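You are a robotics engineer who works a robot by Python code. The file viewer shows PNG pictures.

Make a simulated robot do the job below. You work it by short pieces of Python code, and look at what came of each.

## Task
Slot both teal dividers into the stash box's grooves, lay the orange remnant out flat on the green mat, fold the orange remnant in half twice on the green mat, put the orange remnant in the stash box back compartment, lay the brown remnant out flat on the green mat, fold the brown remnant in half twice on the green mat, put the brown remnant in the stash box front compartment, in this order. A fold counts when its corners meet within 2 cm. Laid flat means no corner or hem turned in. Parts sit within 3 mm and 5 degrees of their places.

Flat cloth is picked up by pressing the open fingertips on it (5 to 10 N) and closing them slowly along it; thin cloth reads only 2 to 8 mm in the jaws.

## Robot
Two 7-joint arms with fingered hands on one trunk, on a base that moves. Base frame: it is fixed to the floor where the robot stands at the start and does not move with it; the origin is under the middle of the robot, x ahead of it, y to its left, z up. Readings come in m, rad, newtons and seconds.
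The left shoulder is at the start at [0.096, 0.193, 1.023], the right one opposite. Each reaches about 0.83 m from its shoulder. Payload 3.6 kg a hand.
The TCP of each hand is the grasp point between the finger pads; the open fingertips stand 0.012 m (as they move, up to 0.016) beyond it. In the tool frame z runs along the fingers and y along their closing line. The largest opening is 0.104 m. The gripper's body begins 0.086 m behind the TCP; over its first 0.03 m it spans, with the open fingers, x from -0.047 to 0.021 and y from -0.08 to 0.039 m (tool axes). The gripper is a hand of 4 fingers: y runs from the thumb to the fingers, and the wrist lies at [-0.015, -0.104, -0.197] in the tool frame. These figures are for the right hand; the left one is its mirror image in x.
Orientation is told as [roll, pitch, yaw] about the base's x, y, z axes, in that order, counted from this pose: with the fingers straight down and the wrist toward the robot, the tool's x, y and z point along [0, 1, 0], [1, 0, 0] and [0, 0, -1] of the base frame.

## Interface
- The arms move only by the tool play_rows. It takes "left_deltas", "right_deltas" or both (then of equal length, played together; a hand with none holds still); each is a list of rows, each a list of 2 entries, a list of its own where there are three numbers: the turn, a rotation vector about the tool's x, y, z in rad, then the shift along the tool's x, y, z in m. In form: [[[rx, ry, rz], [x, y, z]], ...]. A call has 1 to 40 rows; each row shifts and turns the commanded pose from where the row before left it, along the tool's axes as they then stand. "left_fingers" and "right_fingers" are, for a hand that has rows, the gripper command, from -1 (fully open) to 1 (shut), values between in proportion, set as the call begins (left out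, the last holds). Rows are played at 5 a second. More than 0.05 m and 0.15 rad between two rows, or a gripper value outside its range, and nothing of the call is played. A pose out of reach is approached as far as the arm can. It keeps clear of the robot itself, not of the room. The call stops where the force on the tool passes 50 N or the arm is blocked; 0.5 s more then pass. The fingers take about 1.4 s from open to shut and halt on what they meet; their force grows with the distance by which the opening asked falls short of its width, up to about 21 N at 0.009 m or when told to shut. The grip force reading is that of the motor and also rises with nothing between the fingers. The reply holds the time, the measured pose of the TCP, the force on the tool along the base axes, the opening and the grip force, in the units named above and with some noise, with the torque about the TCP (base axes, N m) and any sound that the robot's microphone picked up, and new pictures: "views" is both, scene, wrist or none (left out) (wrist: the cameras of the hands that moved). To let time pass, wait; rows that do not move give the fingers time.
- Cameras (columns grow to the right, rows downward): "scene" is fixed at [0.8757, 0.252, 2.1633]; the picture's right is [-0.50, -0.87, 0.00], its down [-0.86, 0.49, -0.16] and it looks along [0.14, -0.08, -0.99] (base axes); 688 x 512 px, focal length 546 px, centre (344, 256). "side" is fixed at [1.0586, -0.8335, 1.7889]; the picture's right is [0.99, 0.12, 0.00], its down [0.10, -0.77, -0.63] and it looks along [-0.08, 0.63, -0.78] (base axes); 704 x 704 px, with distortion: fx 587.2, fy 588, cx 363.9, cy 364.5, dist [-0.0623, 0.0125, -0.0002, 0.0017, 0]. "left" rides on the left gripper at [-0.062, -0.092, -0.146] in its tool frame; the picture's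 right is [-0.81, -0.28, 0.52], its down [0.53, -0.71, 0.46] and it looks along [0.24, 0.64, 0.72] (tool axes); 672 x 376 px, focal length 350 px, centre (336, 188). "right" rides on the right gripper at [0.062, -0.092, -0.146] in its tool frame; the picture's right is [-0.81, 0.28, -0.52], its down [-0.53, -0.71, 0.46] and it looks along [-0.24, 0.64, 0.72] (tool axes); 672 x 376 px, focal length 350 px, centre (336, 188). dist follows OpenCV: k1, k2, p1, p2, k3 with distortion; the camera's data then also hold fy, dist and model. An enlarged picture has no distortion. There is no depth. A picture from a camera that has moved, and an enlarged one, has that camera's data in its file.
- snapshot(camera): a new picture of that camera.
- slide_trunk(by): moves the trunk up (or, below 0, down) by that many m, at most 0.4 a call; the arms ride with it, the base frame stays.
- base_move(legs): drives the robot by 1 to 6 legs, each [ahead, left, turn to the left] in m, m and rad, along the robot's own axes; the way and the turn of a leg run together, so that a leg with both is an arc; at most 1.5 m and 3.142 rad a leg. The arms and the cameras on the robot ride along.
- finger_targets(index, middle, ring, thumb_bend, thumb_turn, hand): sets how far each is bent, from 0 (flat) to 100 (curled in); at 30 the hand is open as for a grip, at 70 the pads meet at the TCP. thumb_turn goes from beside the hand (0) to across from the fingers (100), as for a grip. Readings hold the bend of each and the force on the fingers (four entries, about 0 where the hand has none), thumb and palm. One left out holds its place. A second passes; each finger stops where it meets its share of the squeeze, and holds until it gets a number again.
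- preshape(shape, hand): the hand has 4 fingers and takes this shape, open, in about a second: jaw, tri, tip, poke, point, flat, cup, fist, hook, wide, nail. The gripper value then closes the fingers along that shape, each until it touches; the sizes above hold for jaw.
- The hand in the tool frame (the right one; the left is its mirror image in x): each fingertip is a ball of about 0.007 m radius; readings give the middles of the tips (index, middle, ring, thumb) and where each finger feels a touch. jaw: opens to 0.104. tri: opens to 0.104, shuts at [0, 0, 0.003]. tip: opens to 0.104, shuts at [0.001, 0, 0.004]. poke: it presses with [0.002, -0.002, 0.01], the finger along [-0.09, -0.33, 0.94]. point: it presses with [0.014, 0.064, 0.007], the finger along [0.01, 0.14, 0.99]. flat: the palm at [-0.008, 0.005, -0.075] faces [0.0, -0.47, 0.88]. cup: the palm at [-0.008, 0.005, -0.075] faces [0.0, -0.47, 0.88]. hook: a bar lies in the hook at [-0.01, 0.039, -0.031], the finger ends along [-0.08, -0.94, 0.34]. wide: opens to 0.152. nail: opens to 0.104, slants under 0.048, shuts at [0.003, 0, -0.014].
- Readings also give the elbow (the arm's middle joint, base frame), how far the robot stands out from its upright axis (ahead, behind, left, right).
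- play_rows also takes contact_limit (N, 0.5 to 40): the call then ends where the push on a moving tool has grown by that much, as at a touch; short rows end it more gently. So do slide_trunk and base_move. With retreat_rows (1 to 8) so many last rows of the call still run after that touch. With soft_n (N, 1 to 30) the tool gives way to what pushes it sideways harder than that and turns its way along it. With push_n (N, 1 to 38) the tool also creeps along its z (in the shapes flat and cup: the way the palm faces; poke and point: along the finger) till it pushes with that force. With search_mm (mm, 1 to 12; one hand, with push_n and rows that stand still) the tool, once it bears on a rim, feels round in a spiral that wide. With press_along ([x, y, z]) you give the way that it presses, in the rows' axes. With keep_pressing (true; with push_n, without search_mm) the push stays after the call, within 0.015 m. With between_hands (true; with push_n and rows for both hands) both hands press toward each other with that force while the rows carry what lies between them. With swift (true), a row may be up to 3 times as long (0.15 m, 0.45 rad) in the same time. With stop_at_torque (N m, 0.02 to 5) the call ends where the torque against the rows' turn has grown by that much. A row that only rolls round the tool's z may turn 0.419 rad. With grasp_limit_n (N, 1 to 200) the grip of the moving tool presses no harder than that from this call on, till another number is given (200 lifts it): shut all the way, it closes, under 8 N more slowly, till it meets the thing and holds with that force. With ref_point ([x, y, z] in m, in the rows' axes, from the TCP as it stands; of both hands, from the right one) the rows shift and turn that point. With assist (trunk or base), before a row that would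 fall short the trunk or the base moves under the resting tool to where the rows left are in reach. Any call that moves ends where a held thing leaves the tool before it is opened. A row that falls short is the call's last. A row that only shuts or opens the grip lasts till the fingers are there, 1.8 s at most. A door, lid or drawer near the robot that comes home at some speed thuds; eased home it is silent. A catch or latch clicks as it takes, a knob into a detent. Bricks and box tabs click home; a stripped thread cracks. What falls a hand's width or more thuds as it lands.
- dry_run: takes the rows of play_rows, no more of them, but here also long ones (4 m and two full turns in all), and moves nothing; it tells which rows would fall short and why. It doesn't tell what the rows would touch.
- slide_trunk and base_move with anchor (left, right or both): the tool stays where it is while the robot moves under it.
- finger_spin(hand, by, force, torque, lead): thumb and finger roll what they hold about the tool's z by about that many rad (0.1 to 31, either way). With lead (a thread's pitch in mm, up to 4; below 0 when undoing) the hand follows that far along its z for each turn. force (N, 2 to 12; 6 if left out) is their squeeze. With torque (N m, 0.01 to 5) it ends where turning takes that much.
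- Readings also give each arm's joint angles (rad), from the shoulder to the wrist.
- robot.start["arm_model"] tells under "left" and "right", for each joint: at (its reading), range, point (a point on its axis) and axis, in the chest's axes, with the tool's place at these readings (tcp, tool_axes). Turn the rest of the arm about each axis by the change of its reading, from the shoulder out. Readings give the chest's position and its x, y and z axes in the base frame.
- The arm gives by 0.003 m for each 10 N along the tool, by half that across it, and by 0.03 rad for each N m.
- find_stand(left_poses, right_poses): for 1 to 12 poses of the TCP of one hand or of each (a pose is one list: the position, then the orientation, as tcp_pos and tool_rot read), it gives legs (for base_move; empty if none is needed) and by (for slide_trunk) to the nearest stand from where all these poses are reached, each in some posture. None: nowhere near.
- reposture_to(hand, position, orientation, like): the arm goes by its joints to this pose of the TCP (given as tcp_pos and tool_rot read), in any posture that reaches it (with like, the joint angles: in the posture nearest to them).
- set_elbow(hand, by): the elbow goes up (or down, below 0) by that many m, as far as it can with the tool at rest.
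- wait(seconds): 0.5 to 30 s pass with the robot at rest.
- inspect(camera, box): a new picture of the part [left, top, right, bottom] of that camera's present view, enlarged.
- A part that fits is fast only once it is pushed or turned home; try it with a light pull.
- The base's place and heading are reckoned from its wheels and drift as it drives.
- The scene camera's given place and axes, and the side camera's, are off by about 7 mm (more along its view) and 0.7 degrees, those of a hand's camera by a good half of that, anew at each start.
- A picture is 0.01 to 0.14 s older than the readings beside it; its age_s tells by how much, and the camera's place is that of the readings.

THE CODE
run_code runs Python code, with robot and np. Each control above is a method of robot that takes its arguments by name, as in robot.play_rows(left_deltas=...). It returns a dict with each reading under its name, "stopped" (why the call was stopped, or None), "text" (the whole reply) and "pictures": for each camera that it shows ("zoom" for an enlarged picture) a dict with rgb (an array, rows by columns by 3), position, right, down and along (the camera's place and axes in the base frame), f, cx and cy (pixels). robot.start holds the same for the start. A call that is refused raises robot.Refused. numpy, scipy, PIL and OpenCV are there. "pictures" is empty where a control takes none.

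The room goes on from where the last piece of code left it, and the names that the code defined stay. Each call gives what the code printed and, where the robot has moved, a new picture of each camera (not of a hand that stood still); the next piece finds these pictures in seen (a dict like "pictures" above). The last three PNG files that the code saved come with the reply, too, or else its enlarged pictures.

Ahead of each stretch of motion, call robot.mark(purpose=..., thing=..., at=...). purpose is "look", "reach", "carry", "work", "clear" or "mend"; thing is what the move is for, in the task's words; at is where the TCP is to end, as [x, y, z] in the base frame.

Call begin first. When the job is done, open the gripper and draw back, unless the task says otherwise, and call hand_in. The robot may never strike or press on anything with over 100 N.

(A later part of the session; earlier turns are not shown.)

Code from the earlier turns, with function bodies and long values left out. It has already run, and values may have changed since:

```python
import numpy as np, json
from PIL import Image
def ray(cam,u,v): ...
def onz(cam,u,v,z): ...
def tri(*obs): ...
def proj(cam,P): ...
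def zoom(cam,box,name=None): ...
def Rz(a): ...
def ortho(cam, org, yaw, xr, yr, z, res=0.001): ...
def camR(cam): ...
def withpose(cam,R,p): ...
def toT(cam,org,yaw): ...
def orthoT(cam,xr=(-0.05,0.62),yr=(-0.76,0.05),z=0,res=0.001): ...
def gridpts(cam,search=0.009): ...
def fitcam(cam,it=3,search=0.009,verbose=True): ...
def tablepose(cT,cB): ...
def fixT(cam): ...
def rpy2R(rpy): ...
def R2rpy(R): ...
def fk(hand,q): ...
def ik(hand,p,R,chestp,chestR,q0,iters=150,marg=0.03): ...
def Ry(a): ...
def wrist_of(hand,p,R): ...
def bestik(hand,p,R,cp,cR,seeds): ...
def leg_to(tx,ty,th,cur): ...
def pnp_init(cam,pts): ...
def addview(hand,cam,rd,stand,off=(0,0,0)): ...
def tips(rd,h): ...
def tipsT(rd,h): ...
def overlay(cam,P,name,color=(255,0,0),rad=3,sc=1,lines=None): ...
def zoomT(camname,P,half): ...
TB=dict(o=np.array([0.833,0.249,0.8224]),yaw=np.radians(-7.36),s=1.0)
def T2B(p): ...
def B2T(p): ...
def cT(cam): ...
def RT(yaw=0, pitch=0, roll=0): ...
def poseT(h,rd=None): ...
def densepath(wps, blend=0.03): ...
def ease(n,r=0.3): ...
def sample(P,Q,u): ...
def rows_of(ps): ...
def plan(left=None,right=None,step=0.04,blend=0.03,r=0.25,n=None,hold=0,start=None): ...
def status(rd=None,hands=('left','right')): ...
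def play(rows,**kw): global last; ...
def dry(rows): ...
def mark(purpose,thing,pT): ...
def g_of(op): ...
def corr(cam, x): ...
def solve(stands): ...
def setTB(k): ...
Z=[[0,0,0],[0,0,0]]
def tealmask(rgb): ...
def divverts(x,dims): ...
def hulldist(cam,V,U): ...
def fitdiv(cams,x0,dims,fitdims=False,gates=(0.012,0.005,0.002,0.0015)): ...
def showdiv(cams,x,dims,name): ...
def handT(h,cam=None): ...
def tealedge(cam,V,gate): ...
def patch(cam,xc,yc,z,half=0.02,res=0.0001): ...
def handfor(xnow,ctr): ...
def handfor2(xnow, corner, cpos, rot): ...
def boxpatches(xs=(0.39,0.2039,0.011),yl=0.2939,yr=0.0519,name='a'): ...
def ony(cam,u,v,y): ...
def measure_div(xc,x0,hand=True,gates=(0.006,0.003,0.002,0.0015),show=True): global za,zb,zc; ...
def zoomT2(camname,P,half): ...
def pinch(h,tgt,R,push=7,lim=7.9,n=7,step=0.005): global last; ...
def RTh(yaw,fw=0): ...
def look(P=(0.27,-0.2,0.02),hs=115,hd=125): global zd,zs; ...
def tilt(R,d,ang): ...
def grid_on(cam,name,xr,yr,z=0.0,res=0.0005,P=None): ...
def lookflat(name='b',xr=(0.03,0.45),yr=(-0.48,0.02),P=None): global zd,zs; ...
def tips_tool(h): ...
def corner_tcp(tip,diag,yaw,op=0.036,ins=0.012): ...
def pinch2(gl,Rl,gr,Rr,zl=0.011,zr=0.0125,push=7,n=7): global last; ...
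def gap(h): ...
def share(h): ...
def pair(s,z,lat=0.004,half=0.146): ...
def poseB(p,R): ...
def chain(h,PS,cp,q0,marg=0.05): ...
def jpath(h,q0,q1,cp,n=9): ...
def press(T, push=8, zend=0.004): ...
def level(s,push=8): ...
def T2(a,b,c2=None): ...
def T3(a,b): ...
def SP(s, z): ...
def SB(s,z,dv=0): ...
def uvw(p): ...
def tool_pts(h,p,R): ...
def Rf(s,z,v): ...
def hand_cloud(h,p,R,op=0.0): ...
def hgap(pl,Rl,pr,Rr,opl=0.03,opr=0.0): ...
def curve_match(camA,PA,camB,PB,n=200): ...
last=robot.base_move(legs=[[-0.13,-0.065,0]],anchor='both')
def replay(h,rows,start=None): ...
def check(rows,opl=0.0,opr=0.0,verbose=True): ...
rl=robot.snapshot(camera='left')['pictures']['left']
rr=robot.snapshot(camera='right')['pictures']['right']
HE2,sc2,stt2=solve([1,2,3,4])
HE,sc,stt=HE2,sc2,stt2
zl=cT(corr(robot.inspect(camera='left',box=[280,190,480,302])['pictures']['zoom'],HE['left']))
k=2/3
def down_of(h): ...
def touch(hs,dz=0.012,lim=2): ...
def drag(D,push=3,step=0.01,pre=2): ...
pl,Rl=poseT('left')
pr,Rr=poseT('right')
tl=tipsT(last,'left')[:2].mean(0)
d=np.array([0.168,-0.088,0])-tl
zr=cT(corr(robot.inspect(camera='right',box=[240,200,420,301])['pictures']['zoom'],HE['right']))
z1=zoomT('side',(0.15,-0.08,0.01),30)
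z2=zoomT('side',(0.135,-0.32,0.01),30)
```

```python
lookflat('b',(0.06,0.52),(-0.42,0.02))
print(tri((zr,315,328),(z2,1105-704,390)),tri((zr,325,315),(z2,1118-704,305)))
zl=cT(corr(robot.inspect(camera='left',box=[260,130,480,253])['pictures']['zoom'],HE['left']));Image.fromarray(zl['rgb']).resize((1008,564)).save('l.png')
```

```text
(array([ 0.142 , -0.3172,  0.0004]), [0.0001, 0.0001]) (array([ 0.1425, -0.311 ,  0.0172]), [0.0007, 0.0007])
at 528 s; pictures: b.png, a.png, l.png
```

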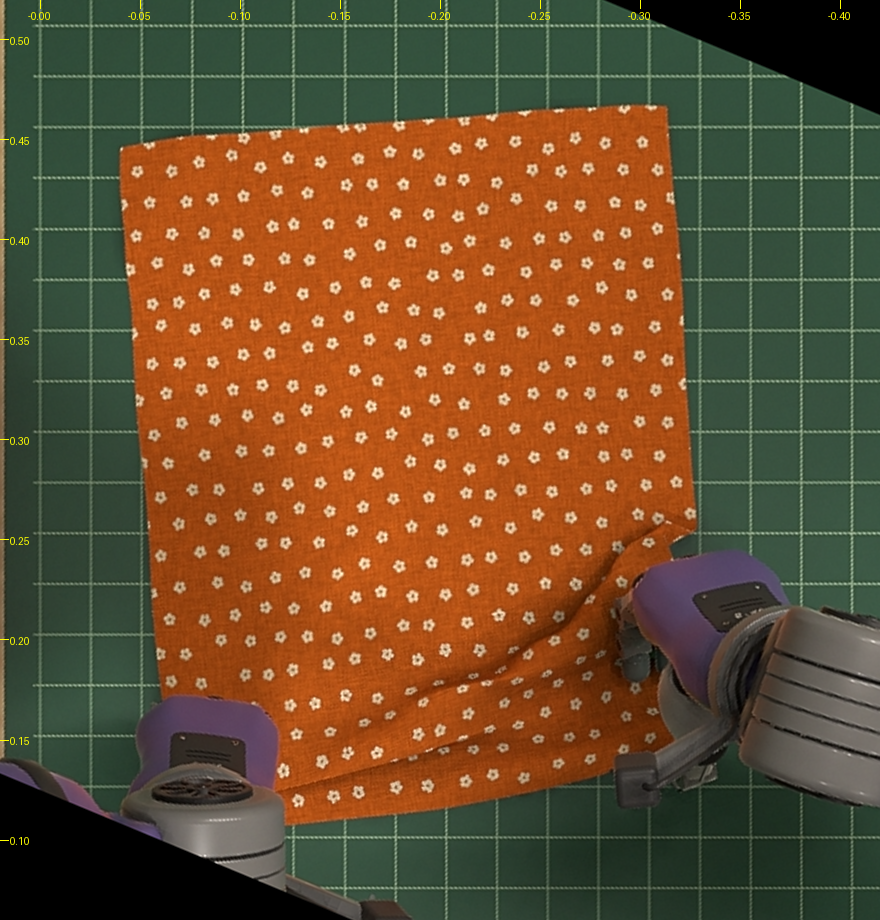

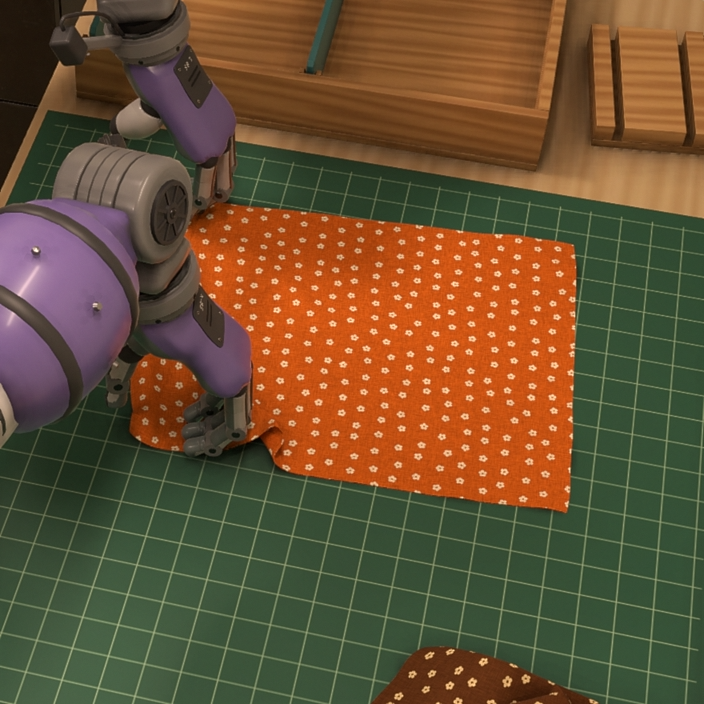

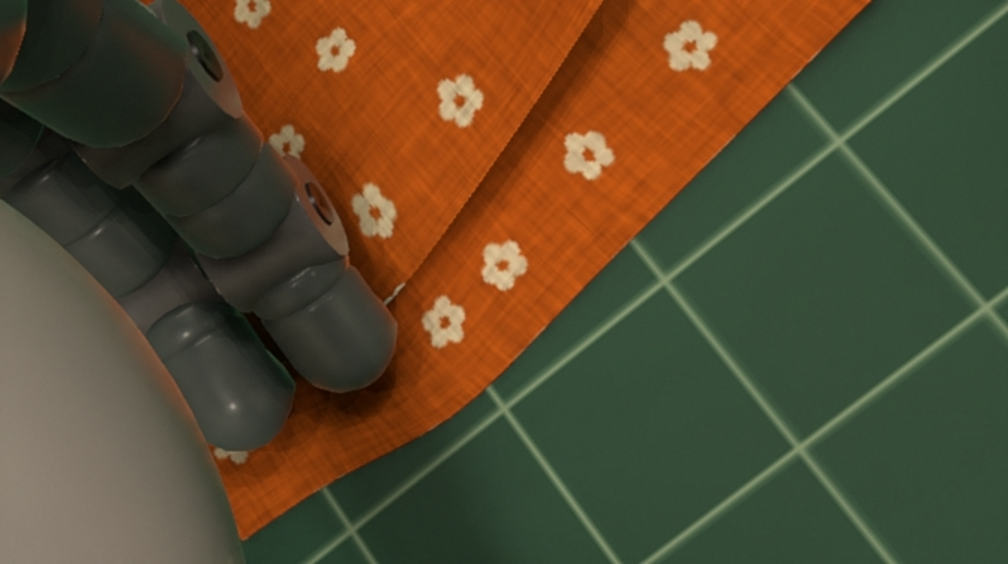

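```python
k=2/3
for uv in [(243,540),(430,428),(630,243),(405,285),(600,5)]: print(uv,onz(zl,uv[0]*k,uv[1]*k,0.003))
```

```text
(243, 540) [ 0.1084 -0.0646  0.003 ]
(430, 428) [ 0.1044 -0.0933  0.003 ]
(630, 243) [ 0.1067 -0.1266  0.003 ]
(405, 285) [ 0.1208 -0.1014  0.003 ]
(600, 5) [ 0.1326 -0.1419  0.003 ]
at 528 s; pictures: none, as the robot has not moved
```

```python
pl,Rl=poseT('left');pr,Rr=poseT('right')
tl=tipsT(last,'left')[:2].mean(0);tr=tipsT(last,'right')[1]
dl=np.array([0.1115,-0.122,0])-tl;dl[2]=0
dr=np.array([0.144,-0.319,0])-tr;dr[2]=0
rows=plan(left=[(pl+[0,0,0.016],Rl),(pl+dl+[0,0,0.016],Rl),(pl+dl+[0,0,0.008],Rl),(pl+dl+[0,0,0.003],Rl)],
  right=[(pr+[0,0,0.026],Rr),(pr+dr+[0,0,0.026],Rr),(pr+dr+[0,0,0.017],Rr),(pr+dr+[0.013,0.008,0.004],Rr)],step=0.013,blend=0.006)
if check(rows,0.045,0.045):
    mark('mend','orange remnant',pl+dl)
    play(rows)
    touch(['left','right'],0.007)
    print(tipsT(last,'left')[:2],tipsT(last,'right')[:2])
    zr=cT(corr(robot.inspect(camera='right',box=[270,170,450,271])['pictures']['zoom'],HE['right']))
    zl=cT(corr(robot.inspect(camera='left',box=[260,150,440,251])['pictures']['zoom'],HE['left']))
    z2=zoomT('side',(0.145,-0.32,0.01),30)
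    Image.fromarray(np.hstack([np.vstack([zl['rgb'],zr['rgb']])[:704],z2['rgb']])).save('a.png')
```

```text
rows 10 min gap 0.03 at 9 dist [0.19  0.234] | every row is in reach
left T [ 0.0836 -0.1212  0.0236] rpy [-0.     0.398 -0.121] F [-0.4  0.7  0. ] M [-0.02, -0.01, 0.0] open 0.0459 grip 0.1 ff [0.0, 0.1, 0.1, 0.0, 0.0, 0.0] elbow [0.04 0.16 0.36] q [ 2.4   0.71 -2.1   2.33  1.23 -1.16  1.56]
right T [ 0.1296 -0.3062  0.0248] rpy [-0.002  0.403  0.203] F [0.3 0.  0.4] M [-0.01, 0.0, 0.01] open 0.0457 grip 0.0 ff [0.1, 0.1, 0.1, 0.1, 0.1, 0.0] elbow [ 0.03 -0.6   0.25] q [ 1.88  0.76 -1.49  2.15  1.16 -1.5   1.18]
  > left joints allow a turn about the tool's z of: [4.014, -0.873]
  > right joints allow a turn about the tool's z of: [2.443, -3.665]
  > stops so far: 1, the hardest at 63 N
STOPPED: stopped in row 2 (left hand): the force on the tool changed by as much as was asked; the commanded pose now lies on the row's line, as far along as the tool got
left T [ 0.0843 -0.1204  0.0227] rpy [ 0.     0.396 -0.12 ] F [-0.6  0.3  0.8] M [0.03, -0.01, -0.02] open 0.0453 grip 0.1 ff [0.6, 0.1, 0.1, 0.0, 0.1, 0.0] elbow [0.04 0.16 0.36] q [ 2.4   0.71 -2.1   2.33  1.22 -1.16  1.56]
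right T [ 0.1306 -0.3074  0.0221] rpy [0.002 0.402 0.204] F [-1.   0.4  0.9] M [0.0, 0.0, 0.01] open 0.0457 grip 0.1 ff [0.1, 0.0, 0.1, 0.1, 0.0, 0.0] elbow [ 0.03 -0.6   0.24] q [ 1.88  0.76 -1.49  2.15  1.15 -1.5   1.18]
  > left_touch: [[-0.011, 0.0303, 0.0113], -, -, -]
  > left joints allow a turn about the tool's z of: [4.014, -0.873]
  > right joints allow a turn about the tool's z of: [2.443, -3.665]
  > stops so far: 1, the hardest at 63 N
  > stopped in row 2 (left hand): the force on the tool changed by as much as was asked; the commanded pose now lies on the row's line, as far along as the tool got
[[ 0.1092 -0.1297  0.0073]
 [ 0.1111 -0.1121  0.0073]] [[ 0.1538 -0.2972  0.0074]
 [ 0.1586 -0.3127  0.0063]]
at 532 s; pictures: scene, right, left, side, a.png
```

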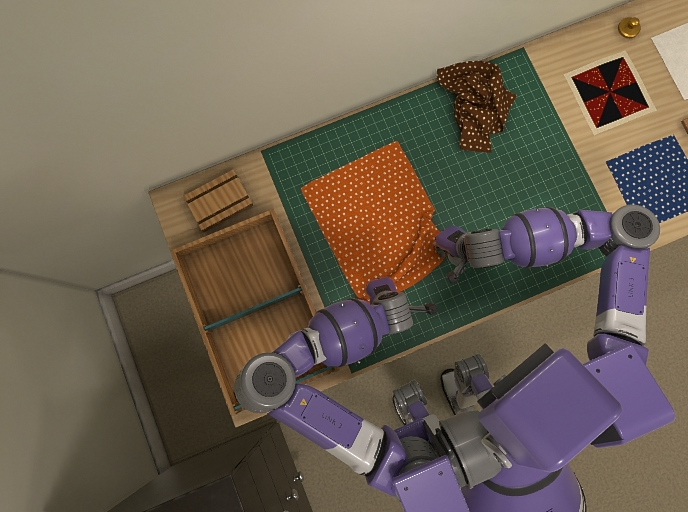

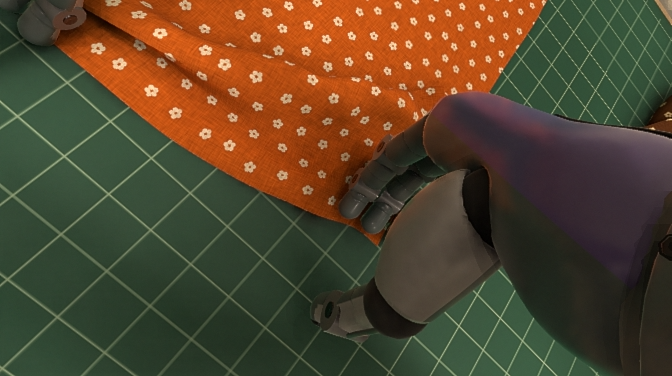

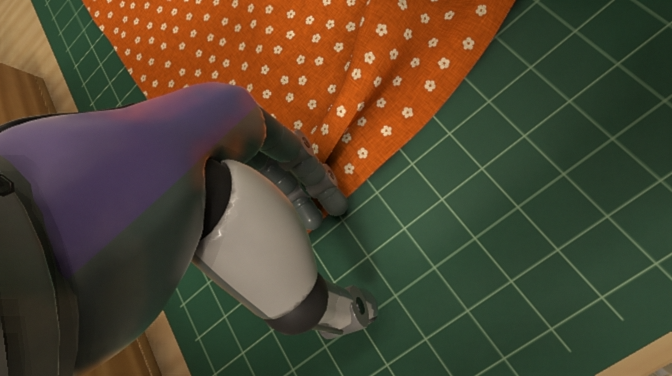

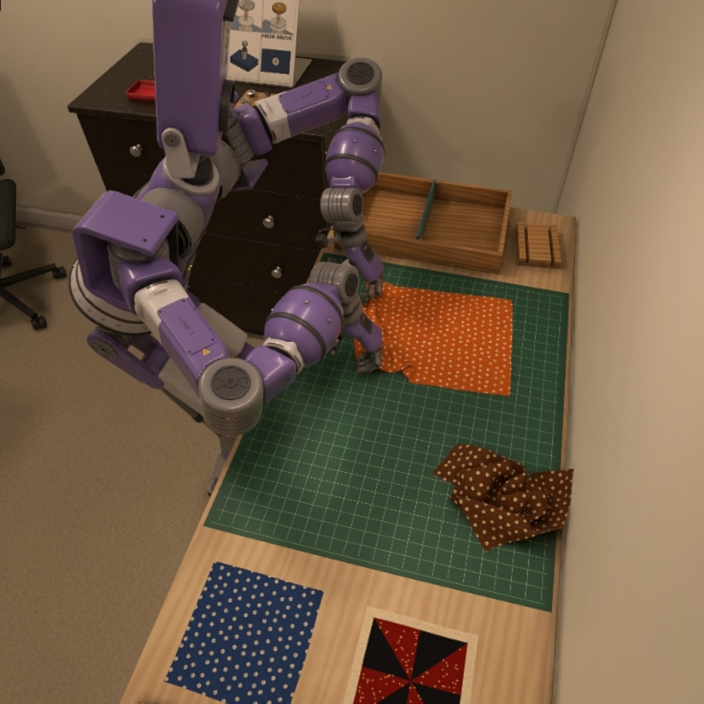

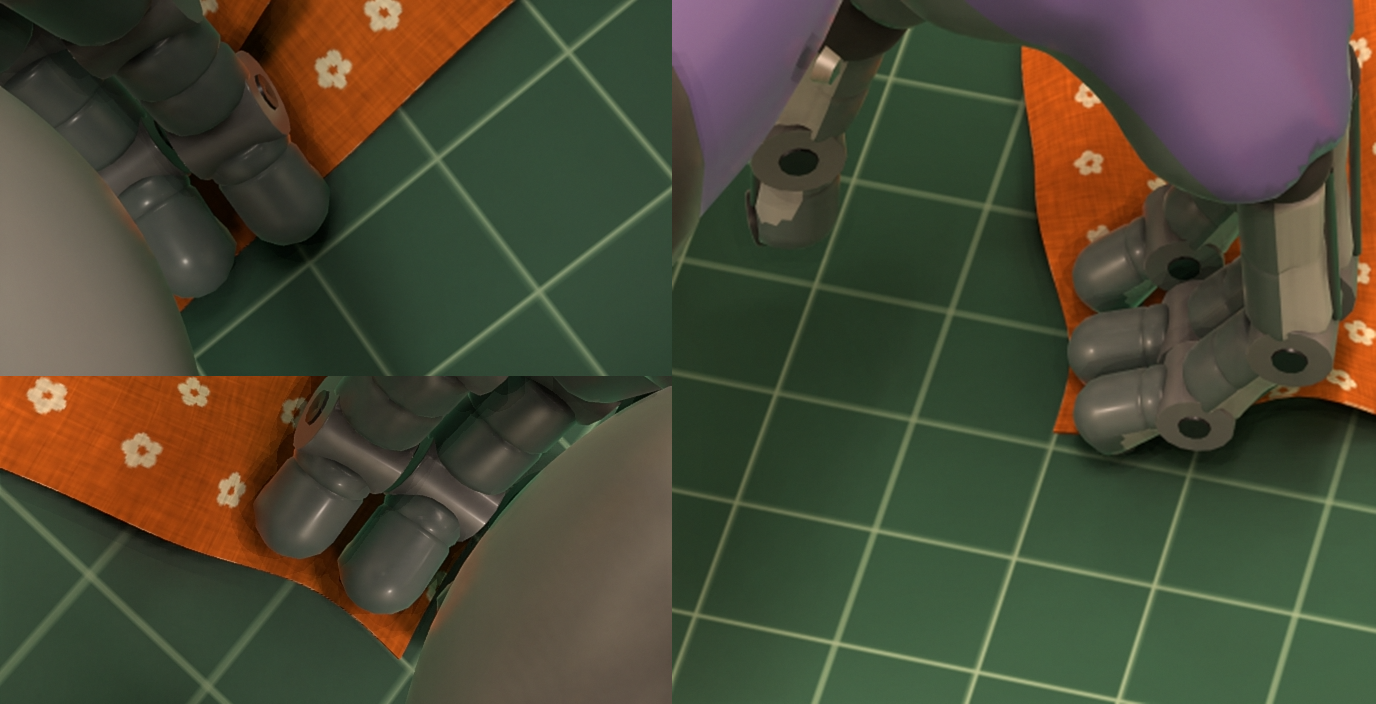

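```python
D={'left':(-0.037,-0.002),'right':(-0.056,-0.010)}
rows=plan(**{h:[(poseT(h)[0]+np.r_[d,0],poseT(h)[1])] for h,d in D.items()},step=0.012)
if check(rows,0.045,0.045):
    mark('mend','orange remnant',poseT('left')[0]+[-0.037,0,0])
    drag(D,step=0.012)
    lookflat('b',(0.03,0.50),(-0.42,0.02))
```

```text
rows 6 min gap 0.033 at 0 dist [0.193 0.197] | every row is in reach
left T [ 0.0489 -0.1213  0.0222] rpy [ 0.001  0.4   -0.12 ] F [-0.4 -0.3 -0.6] M [0.0, 0.01, 0.0] open 0.0462 grip 0.0 ff [0.3, 0.0, 0.0, 0.0, 0.1, 0.0] elbow [0.04 0.16 0.35] q [ 2.38  0.71 -2.09  2.45  1.17 -1.22  1.68]
right T [ 0.0749 -0.3163  0.0226] rpy [-0.002  0.398  0.207] F [1.3 0.3 4. ] M [0.03, -0.12, -0.04] open 0.045 grip 0.0 ff [0.0, 0.1, 0.0, 0.0, 0.0, 0.1] elbow [ 0.01 -0.62  0.24] q [ 1.84  0.84 -1.49  2.37  1.11 -1.55  1.31]
  > left_touch: [[-0.01, 0.0315, 0.0126], -, -, -]
  > left joints allow a turn about the tool's z of: [4.363, -2.094]
  > right joints allow a turn about the tool's z of: [2.269, -4.014]
  > stops so far: 1, the hardest at 63 N
at 534 s; pictures: scene, right, left, side, b.png, a.png
```

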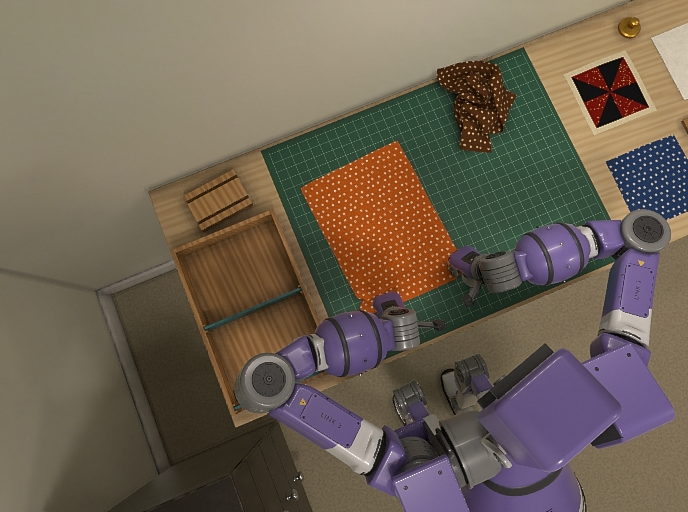

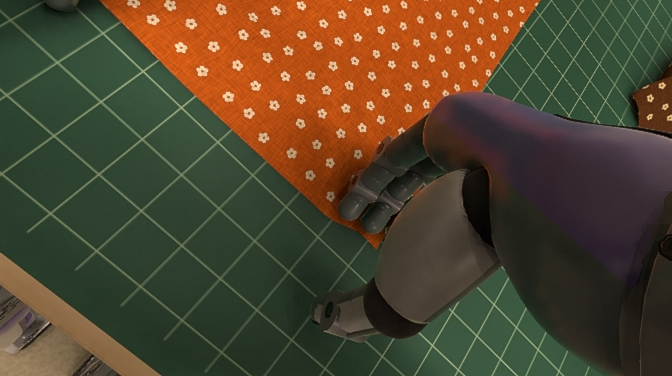

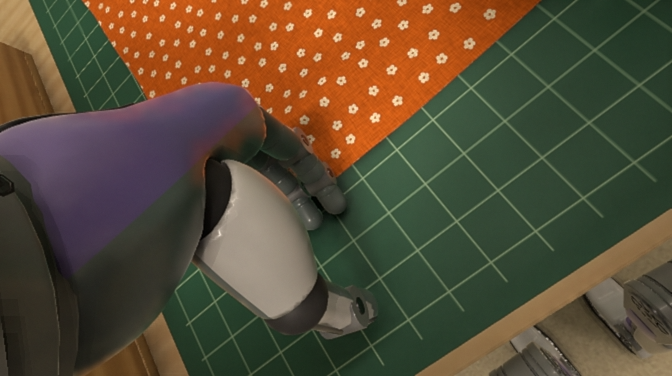

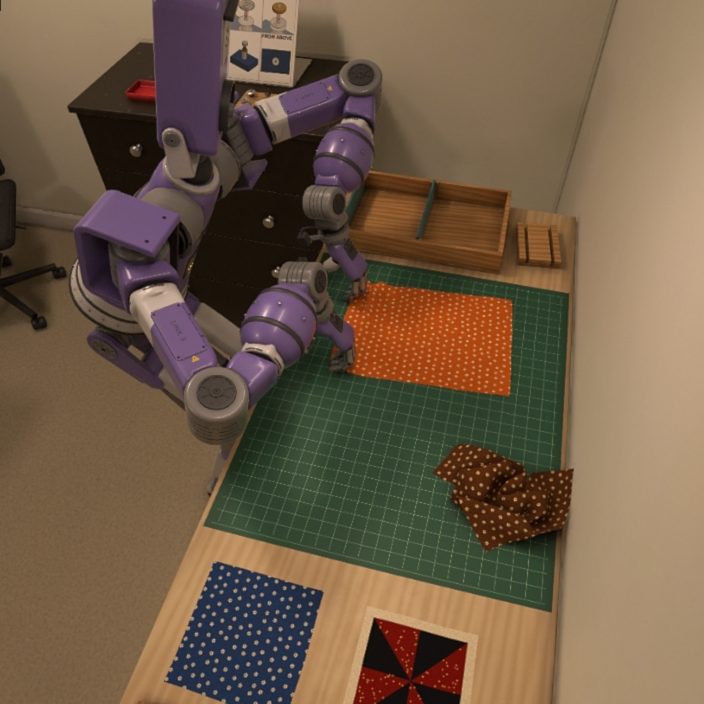

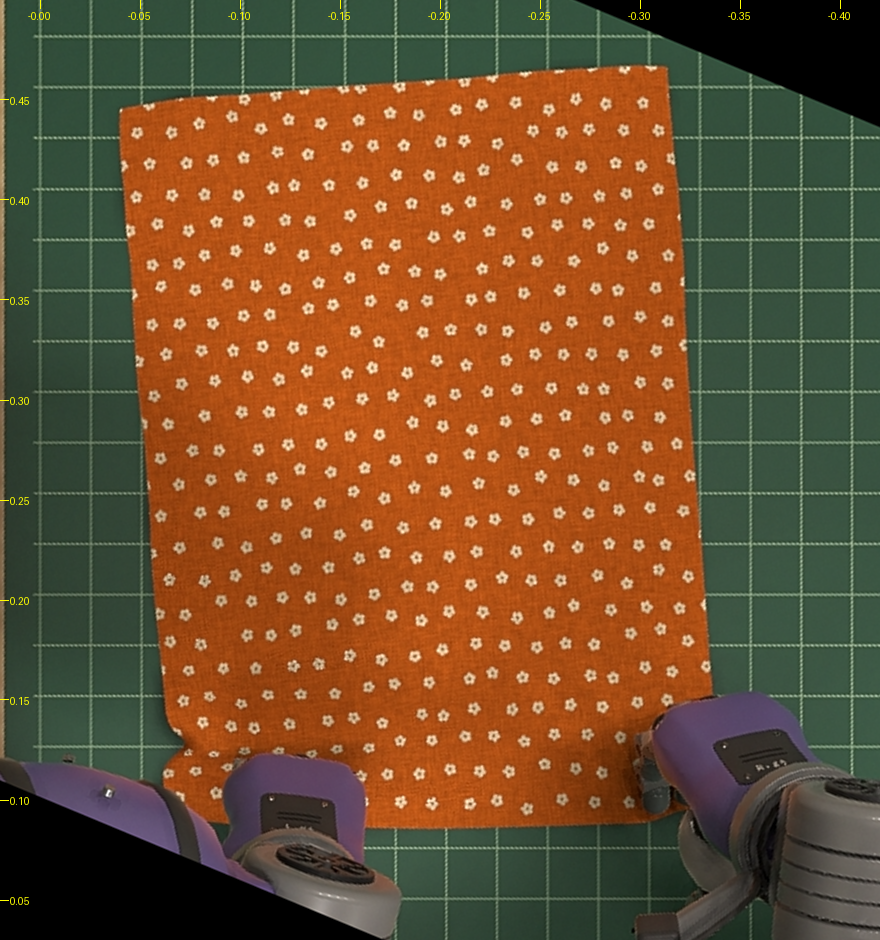

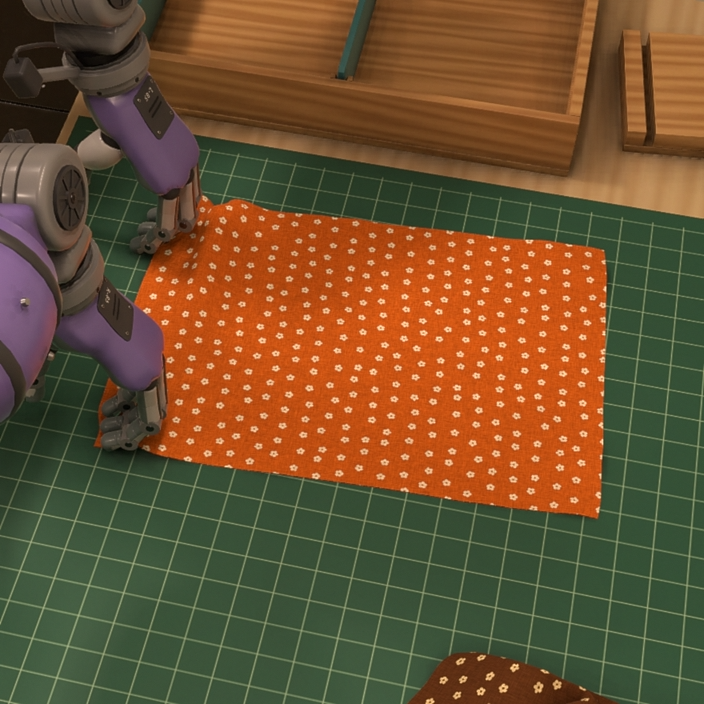

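```python
FL=np.array([0.4455,-0.040]);FRc=np.array([0.4668,-0.3135]);ya=0.075
a=np.array([np.cos(ya),np.sin(ya)]);b=np.array([-a[1],a[0]])
gl=FL+[0.002,0]-0.188*a-0.028*b; gr=FRc-0.188*a+0.028*b
print(gl,gr)
R1=RT(ya,0.02)
pl,Rl=poseT('left');pr,Rr=poseT('right')
rows=plan(left=[(pl+[0.01,0,0.035],Rl),((gl[0]-0.03,gl[1],0.05),R1),((gl[0],gl[1],0.024),R1)],right=[(pr+[0.01,0,0.035],Rr),((gr[0]-0.03,gr[1],0.05),R1),((gr[0],gr[1],0.024),R1)],step=0.035,blend=0.02)
if check(rows,0.045,0.045):
    mark('reach','orange remnant',(gl[0],gl[1],0.012))
    play(rows,left_fingers=g_of(0.045),right_fingers=g_of(0.045))
    print(tipsT(last,'left'),tipsT(last,'right'))
    lookflat('b',(0.03,0.50),(-0.42,0.02),P=[gl,gr])
```

```text
[ 0.2621 -0.082 ] [ 0.2772 -0.2997]
rows 9 min gap 0.035 at 0 dist [0.197 0.218] | every row is in reach
left T [ 0.2596 -0.0847  0.0248] rpy [-0.001 -0.018  0.074] F [0.3 0.1 0.8] M [-0.01, 0.01, 0.01] open 0.0453 grip 0.0 ff [0.0, 0.0, 0.1, 0.1, 0.0, 0.1] elbow [0.04 0.16 0.34] q [ 2.32  0.71 -2.11  2.    0.81 -1.09  1.66]
right T [ 0.276  -0.2997  0.0227] rpy [ 0.003 -0.014  0.07 ] F [ 0.6 -0.7 -0.7] M [0.0, 0.0, 0.01] open 0.0455 grip 0.1 ff [0.0, 0.0, 0.0, 0.0, 0.0, 0.1] elbow [ 0.04 -0.58  0.23] q [ 1.83  0.69 -1.49  1.9   0.71 -1.29  1.24]
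  > left joints allow a turn about the tool's z of: [0.698, -1.92]
  > right joints allow a turn about the tool's z of: [2.269, -3.316]
  > stops so far: 1, the hardest at 63 N
[[ 0.2885 -0.0883  0.0212]
 [ 0.2883 -0.0711  0.021 ]
 [ 0.2875 -0.0554  0.025 ]
 [ 0.2289 -0.0869  0.0212]] [[ 0.3044 -0.2925  0.0191]
 [ 0.3072 -0.3085  0.0188]
 [ 0.3082 -0.3257  0.0227]
 [ 0.2448 -0.3015  0.0193]]
at 536 s; pictures: scene, right, left, side, b.png, a.png
```

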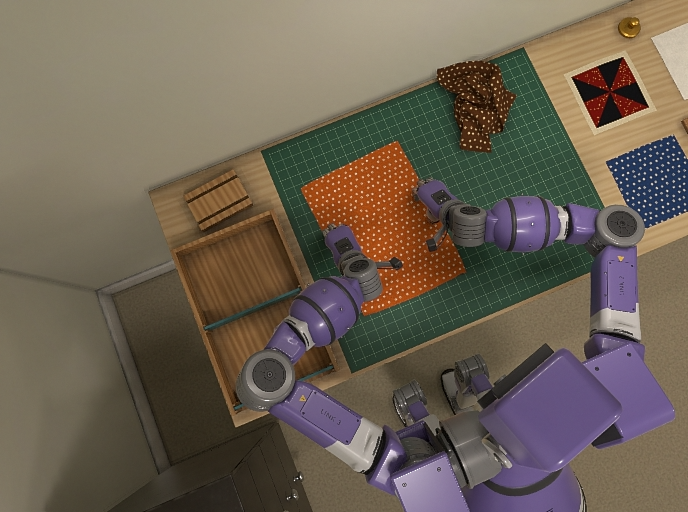

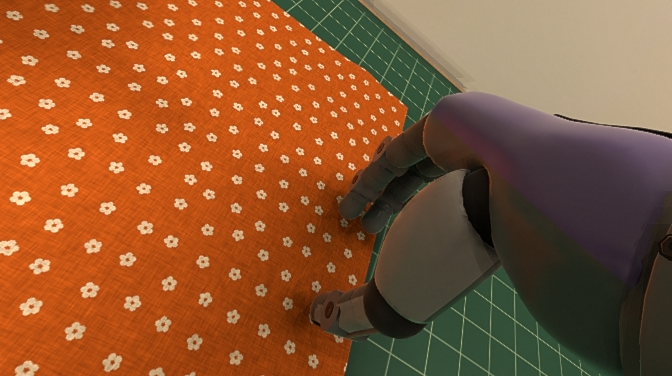

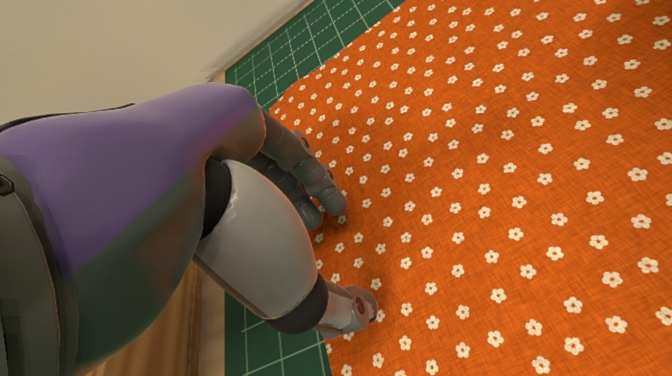

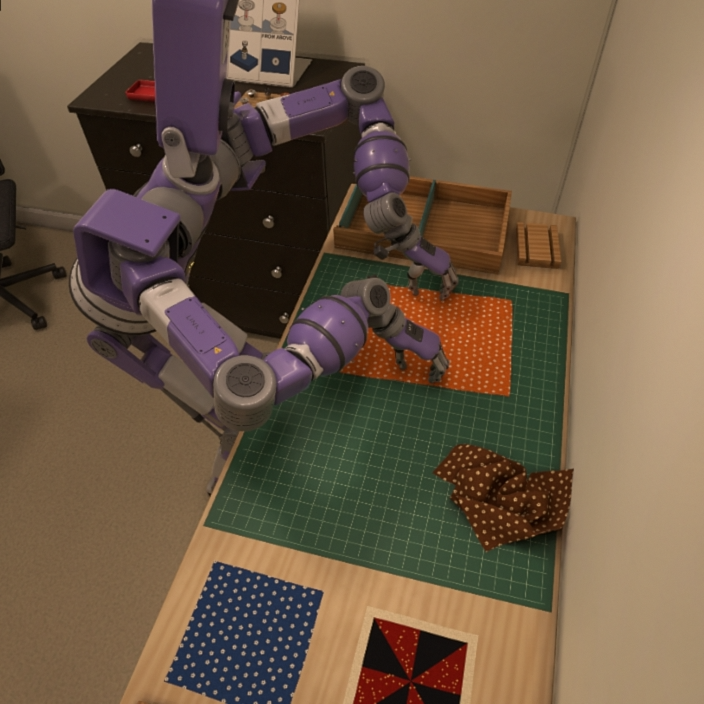

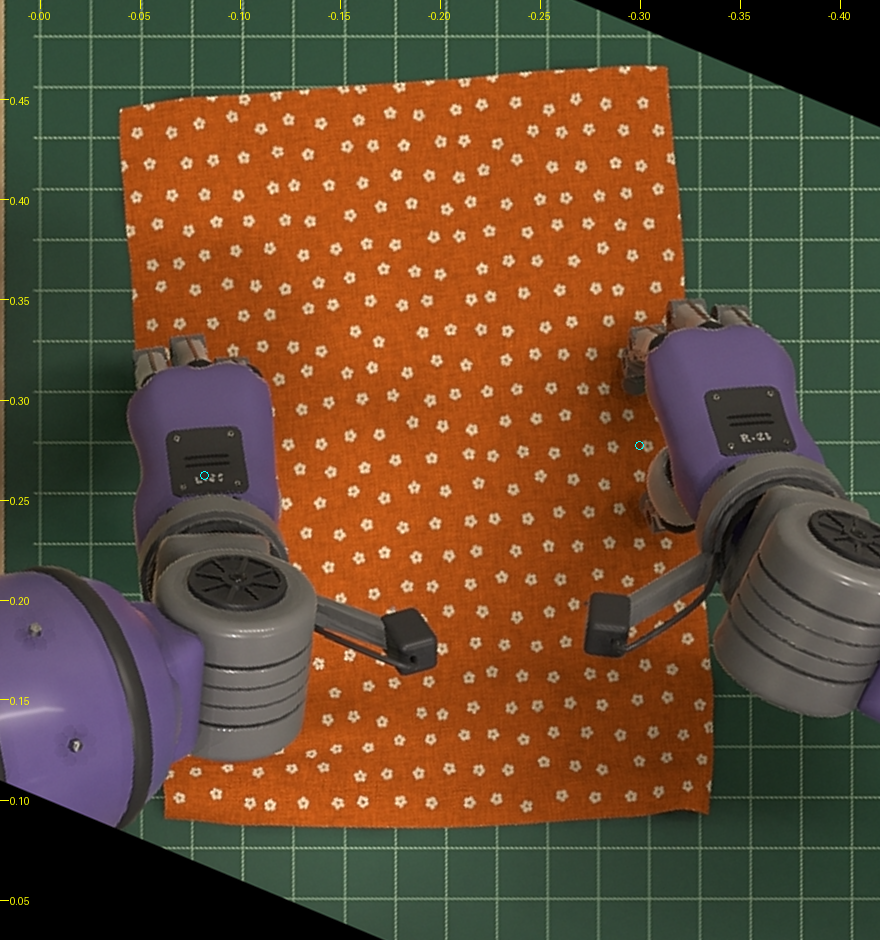

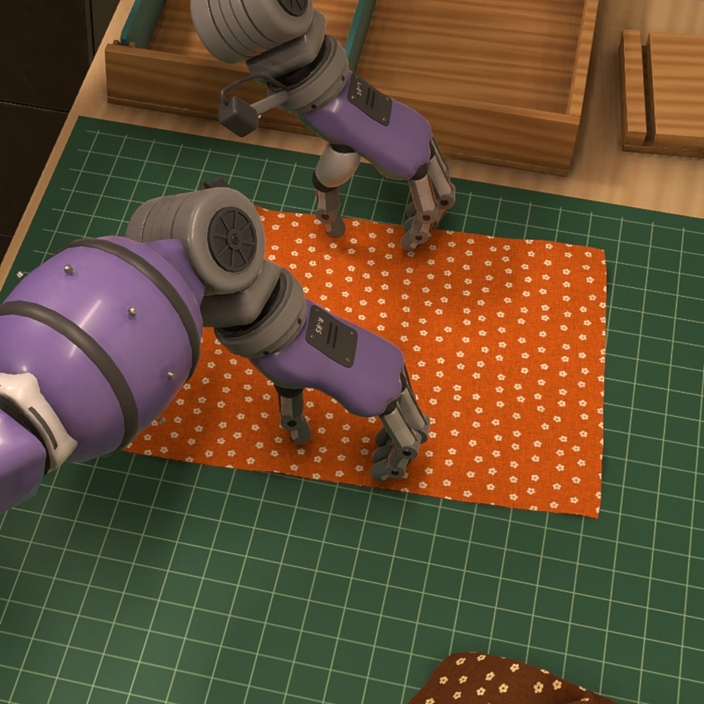

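```python
gl=np.array([0.265,-0.082]);gr=np.array([0.2805,-0.2997])
mark('reach','orange remnant',(gl[0],gl[1],0.012))
s=press({'left':(gl,R1),'right':(gr,R1)})
if max(abs(v[0]) for v in s.values())>0.008: s=level(s)
print(tipsT(last,'left'),tipsT(last,'right'))
```

```text
STOPPED: stopped in row 5 (left hand): the force on the tool changed by as much as was asked; the commanded pose now lies on the row's line, as far along as the tool got
left T [ 0.2625 -0.0826  0.0128] rpy [-0.001 -0.018  0.074] F [ 0.4 -0.8  0.7] M [0.01, 0.05, 0.02] open 0.0453 grip 0.1 ff [0.0, 0.0, 0.0, 0.0, 0.0, 0.1] elbow [0.04 0.16 0.33] q [ 2.29  0.71 -2.1   1.98  0.78 -1.08  1.67]
right T [ 0.2787 -0.3001  0.0122] rpy [ 0.004 -0.021  0.076] F [-0.7 -0.2  0.2] M [0.0, -0.01, -0.03] open 0.0448 grip 0.1 ff [0.0, 0.0, 0.0, 0.0, 0.1, 0.1] elbow [ 0.04 -0.58  0.23] q [ 1.81  0.68 -1.49  1.88  0.69 -1.27  1.23]
  > left joints allow a turn about the tool's z of: [0.698, -1.92]
  > right joints allow a turn about the tool's z of: [2.269, -2.793]
  > stops so far: 1, the hardest at 63 N
  > stopped in row 5 (left hand): the force on the tool changed by as much as was asked; the commanded pose now lies on the row's line, as far along as the tool got
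left T [ 0.2621 -0.0831  0.0123] rpy [-0.003 -0.016  0.074] F [-1.8 -1.2  6.7] M [0.04, 0.24, 0.0] open 0.0453 grip 0.1 ff [0.1, 0.0, 0.0, 0.0, 0.0, 0.1] elbow [0.04 0.16 0.33] q [ 2.28  0.7  -2.1   1.97  0.78 -1.07  1.66]
right T [ 0.2783 -0.2997  0.0118] rpy [ 0.005 -0.021  0.076] F [0.  0.5 8.5] M [0.02, 0.29, 0.02] open 0.0454 grip 0.1 ff [0.1, 0.0, 0.1, 0.1, 0.0, 0.0] elbow [ 0.04 -0.58  0.23] q [ 1.81  0.68 -1.49  1.88  0.69 -1.26  1.23]
  > left joints allow a turn about the tool's z of: [0.698, -1.92]
  > right joints allow a turn about the tool's z of: [2.269, -2.793]
  > stops so far: 1, the hardest at 63 N
{'left': (-0.0361, 6.7), 'right': (-0.0342, 8.5)}
left T [ 0.263  -0.083   0.0126] rpy [-0.001 -0.006  0.077] F [-0.7 -0.4  8.2] M [0.04, 0.29, 0.07] open 0.0437 grip 0.0 ff [0.1, 0.0, 0.0, 0.0, 0.1, 0.0] elbow [0.04 0.16 0.33] q [ 2.29  0.7  -2.1   1.96  0.8  -1.07  1.65]
right T [ 0.2786 -0.2998  0.0119] rpy [ 0.    -0.003  0.076] F [-0.6 -1.1  7.8] M [0.01, 0.26, -0.02] open 0.0434 grip 0.1 ff [0.0, 0.0, 0.0, 0.0, 0.0, 0.1] elbow [ 0.04 -0.58  0.23] q [ 1.81  0.68 -1.49  1.87  0.71 -1.27  1.22]
  > left joints allow a turn about the tool's z of: [0.698, -2.094]
  > right joints allow a turn about the tool's z of: [2.443, -2.618]
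  > stops so far: 1, the hardest at 63 N
{'left': (-0.0356, 8.2), 'right': (-0.0334, 7.8)}
[[ 0.2918 -0.0866  0.0087]
 [ 0.2916 -0.0694  0.0085]
 [ 0.2907 -0.0537  0.0125]
 [ 0.2323 -0.0848  0.0083]] [[ 0.3081 -0.2916  0.0087]
 [ 0.3097 -0.3084  0.0078]
 [ 0.3109 -0.3256  0.0117]
 [ 0.2487 -0.301   0.0094]]
at 539 s; pictures: scene, right, left, side
```

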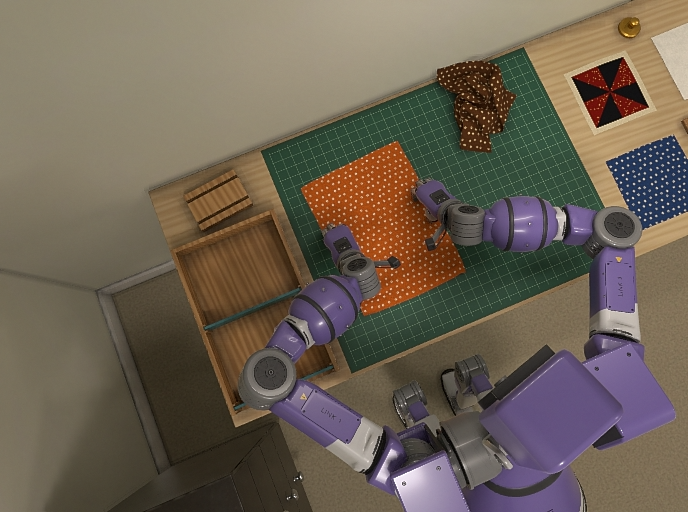

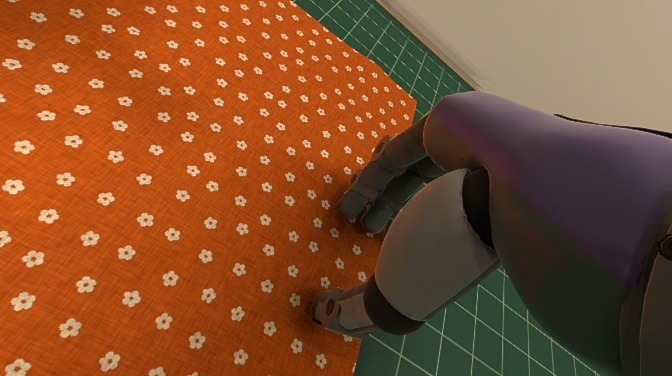

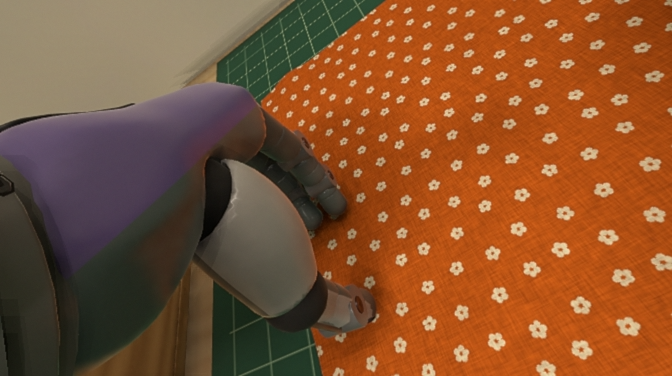

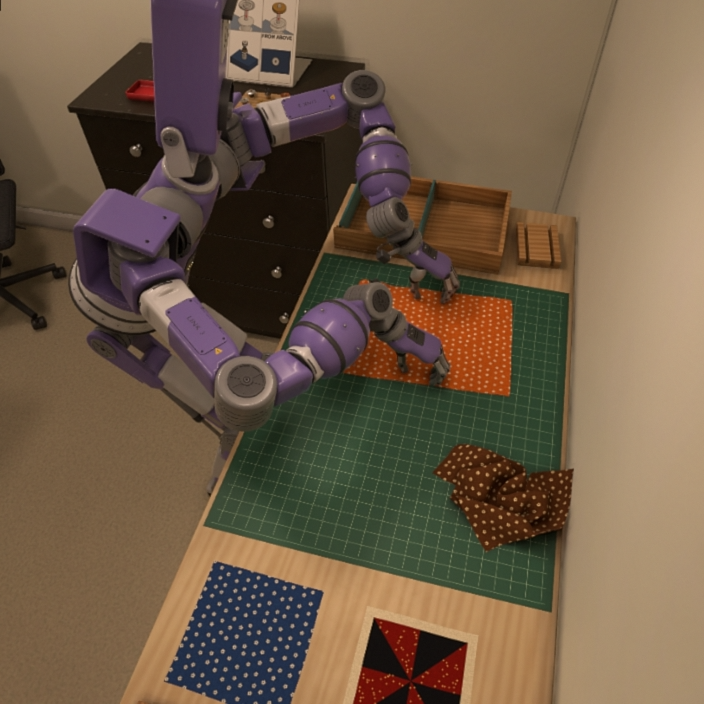

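```python
print(last['left_finger forces'],last['right_finger forces'])
play({h+'_deltas':[[[-0.02,0,0],[0,0,0]],Z] for h in('left','right')},push_n=8)
s={h:share(h) for h in('left','right')};print(s)
```

```text
[0.1, 0.0, 0.0, 0.0, 0.1, 0.0] [0.0, 0.0, 0.0, 0.0, 0.0, 0.1]
left T [ 0.2631 -0.0831  0.0131] rpy [-0.001 -0.019  0.076] F [-1.   0.5  7. ] M [0.05, 0.2, -0.01] open 0.0453 grip 0.1 ff [0.0, 0.0, 0.0, 0.0, 0.0, 0.0] elbow [0.05 0.16 0.33] q [ 2.28  0.7  -2.1   1.98  0.78 -1.08  1.67]
right T [ 0.2787 -0.3001  0.0122] rpy [ 0.004 -0.022  0.077] F [ 1.  -1.4  9. ] M [0.0, 0.3, 0.0] open 0.0448 grip 0.0 ff [0.0, 0.0, 0.0, 0.0, 0.0, 0.0] elbow [ 0.04 -0.58  0.23] q [ 1.8   0.68 -1.49  1.88  0.69 -1.26  1.23]
  > left joints allow a turn about the tool's z of: [0.698, -1.92]
  > right joints allow a turn about the tool's z of: [2.269, -2.793]
  > stops so far: 1, the hardest at 63 N
{'left': (-0.0289, 7.0), 'right': (-0.0333, 9.0)}
at 540 s; pictures: scene, side
```

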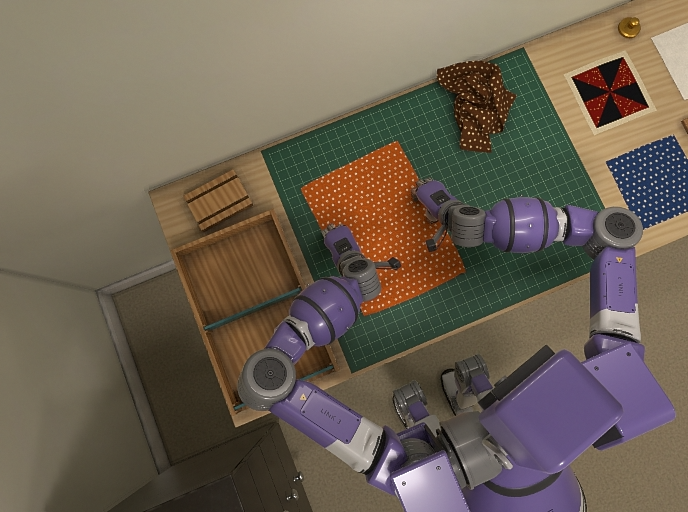

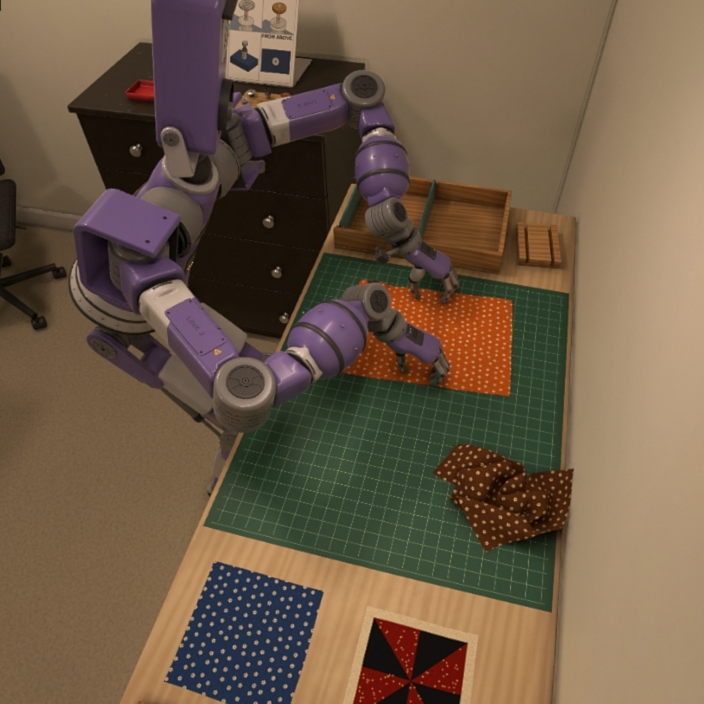

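```python
play({h+'_deltas':[[[0.045,0,0],[0,0,0]],Z,Z] for h in('left','right')},push_n=8)
s={h:share(h) for h in('left','right')};print(s)
```

```text
left T [ 0.2631 -0.0832  0.0127] rpy [-0.003  0.007  0.077] F [-0.1 -1.   8.9] M [0.01, -0.16, 0.0] open 0.0434 grip 0.0 ff [0.0, 0.1, 0.0, 0.1, 0.0, 0.1] elbow [0.04 0.16 0.33] q [ 2.29  0.7  -2.1   1.95  0.83 -1.06  1.63]
right T [ 0.2795 -0.2999  0.012 ] rpy [-0.001  0.005  0.08 ] F [-0.8  0.2  6.6] M [0.0, -0.19, 0.04] open 0.0458 grip 0.1 ff [0.0, 0.1, 0.1, 0.1, 0.0, 0.1] elbow [ 0.04 -0.58  0.23] q [ 1.81  0.67 -1.48  1.86  0.72 -1.27  1.21]
  > left joints allow a turn about the tool's z of: [0.698, -2.094]
  > right joints allow a turn about the tool's z of: [2.618, -2.618]
  > stops so far: 1, the hardest at 63 N
{'left': (0.0179, 8.9), 'right': (0.0288, 6.6)}
at 541 s; pictures: scene, side
```

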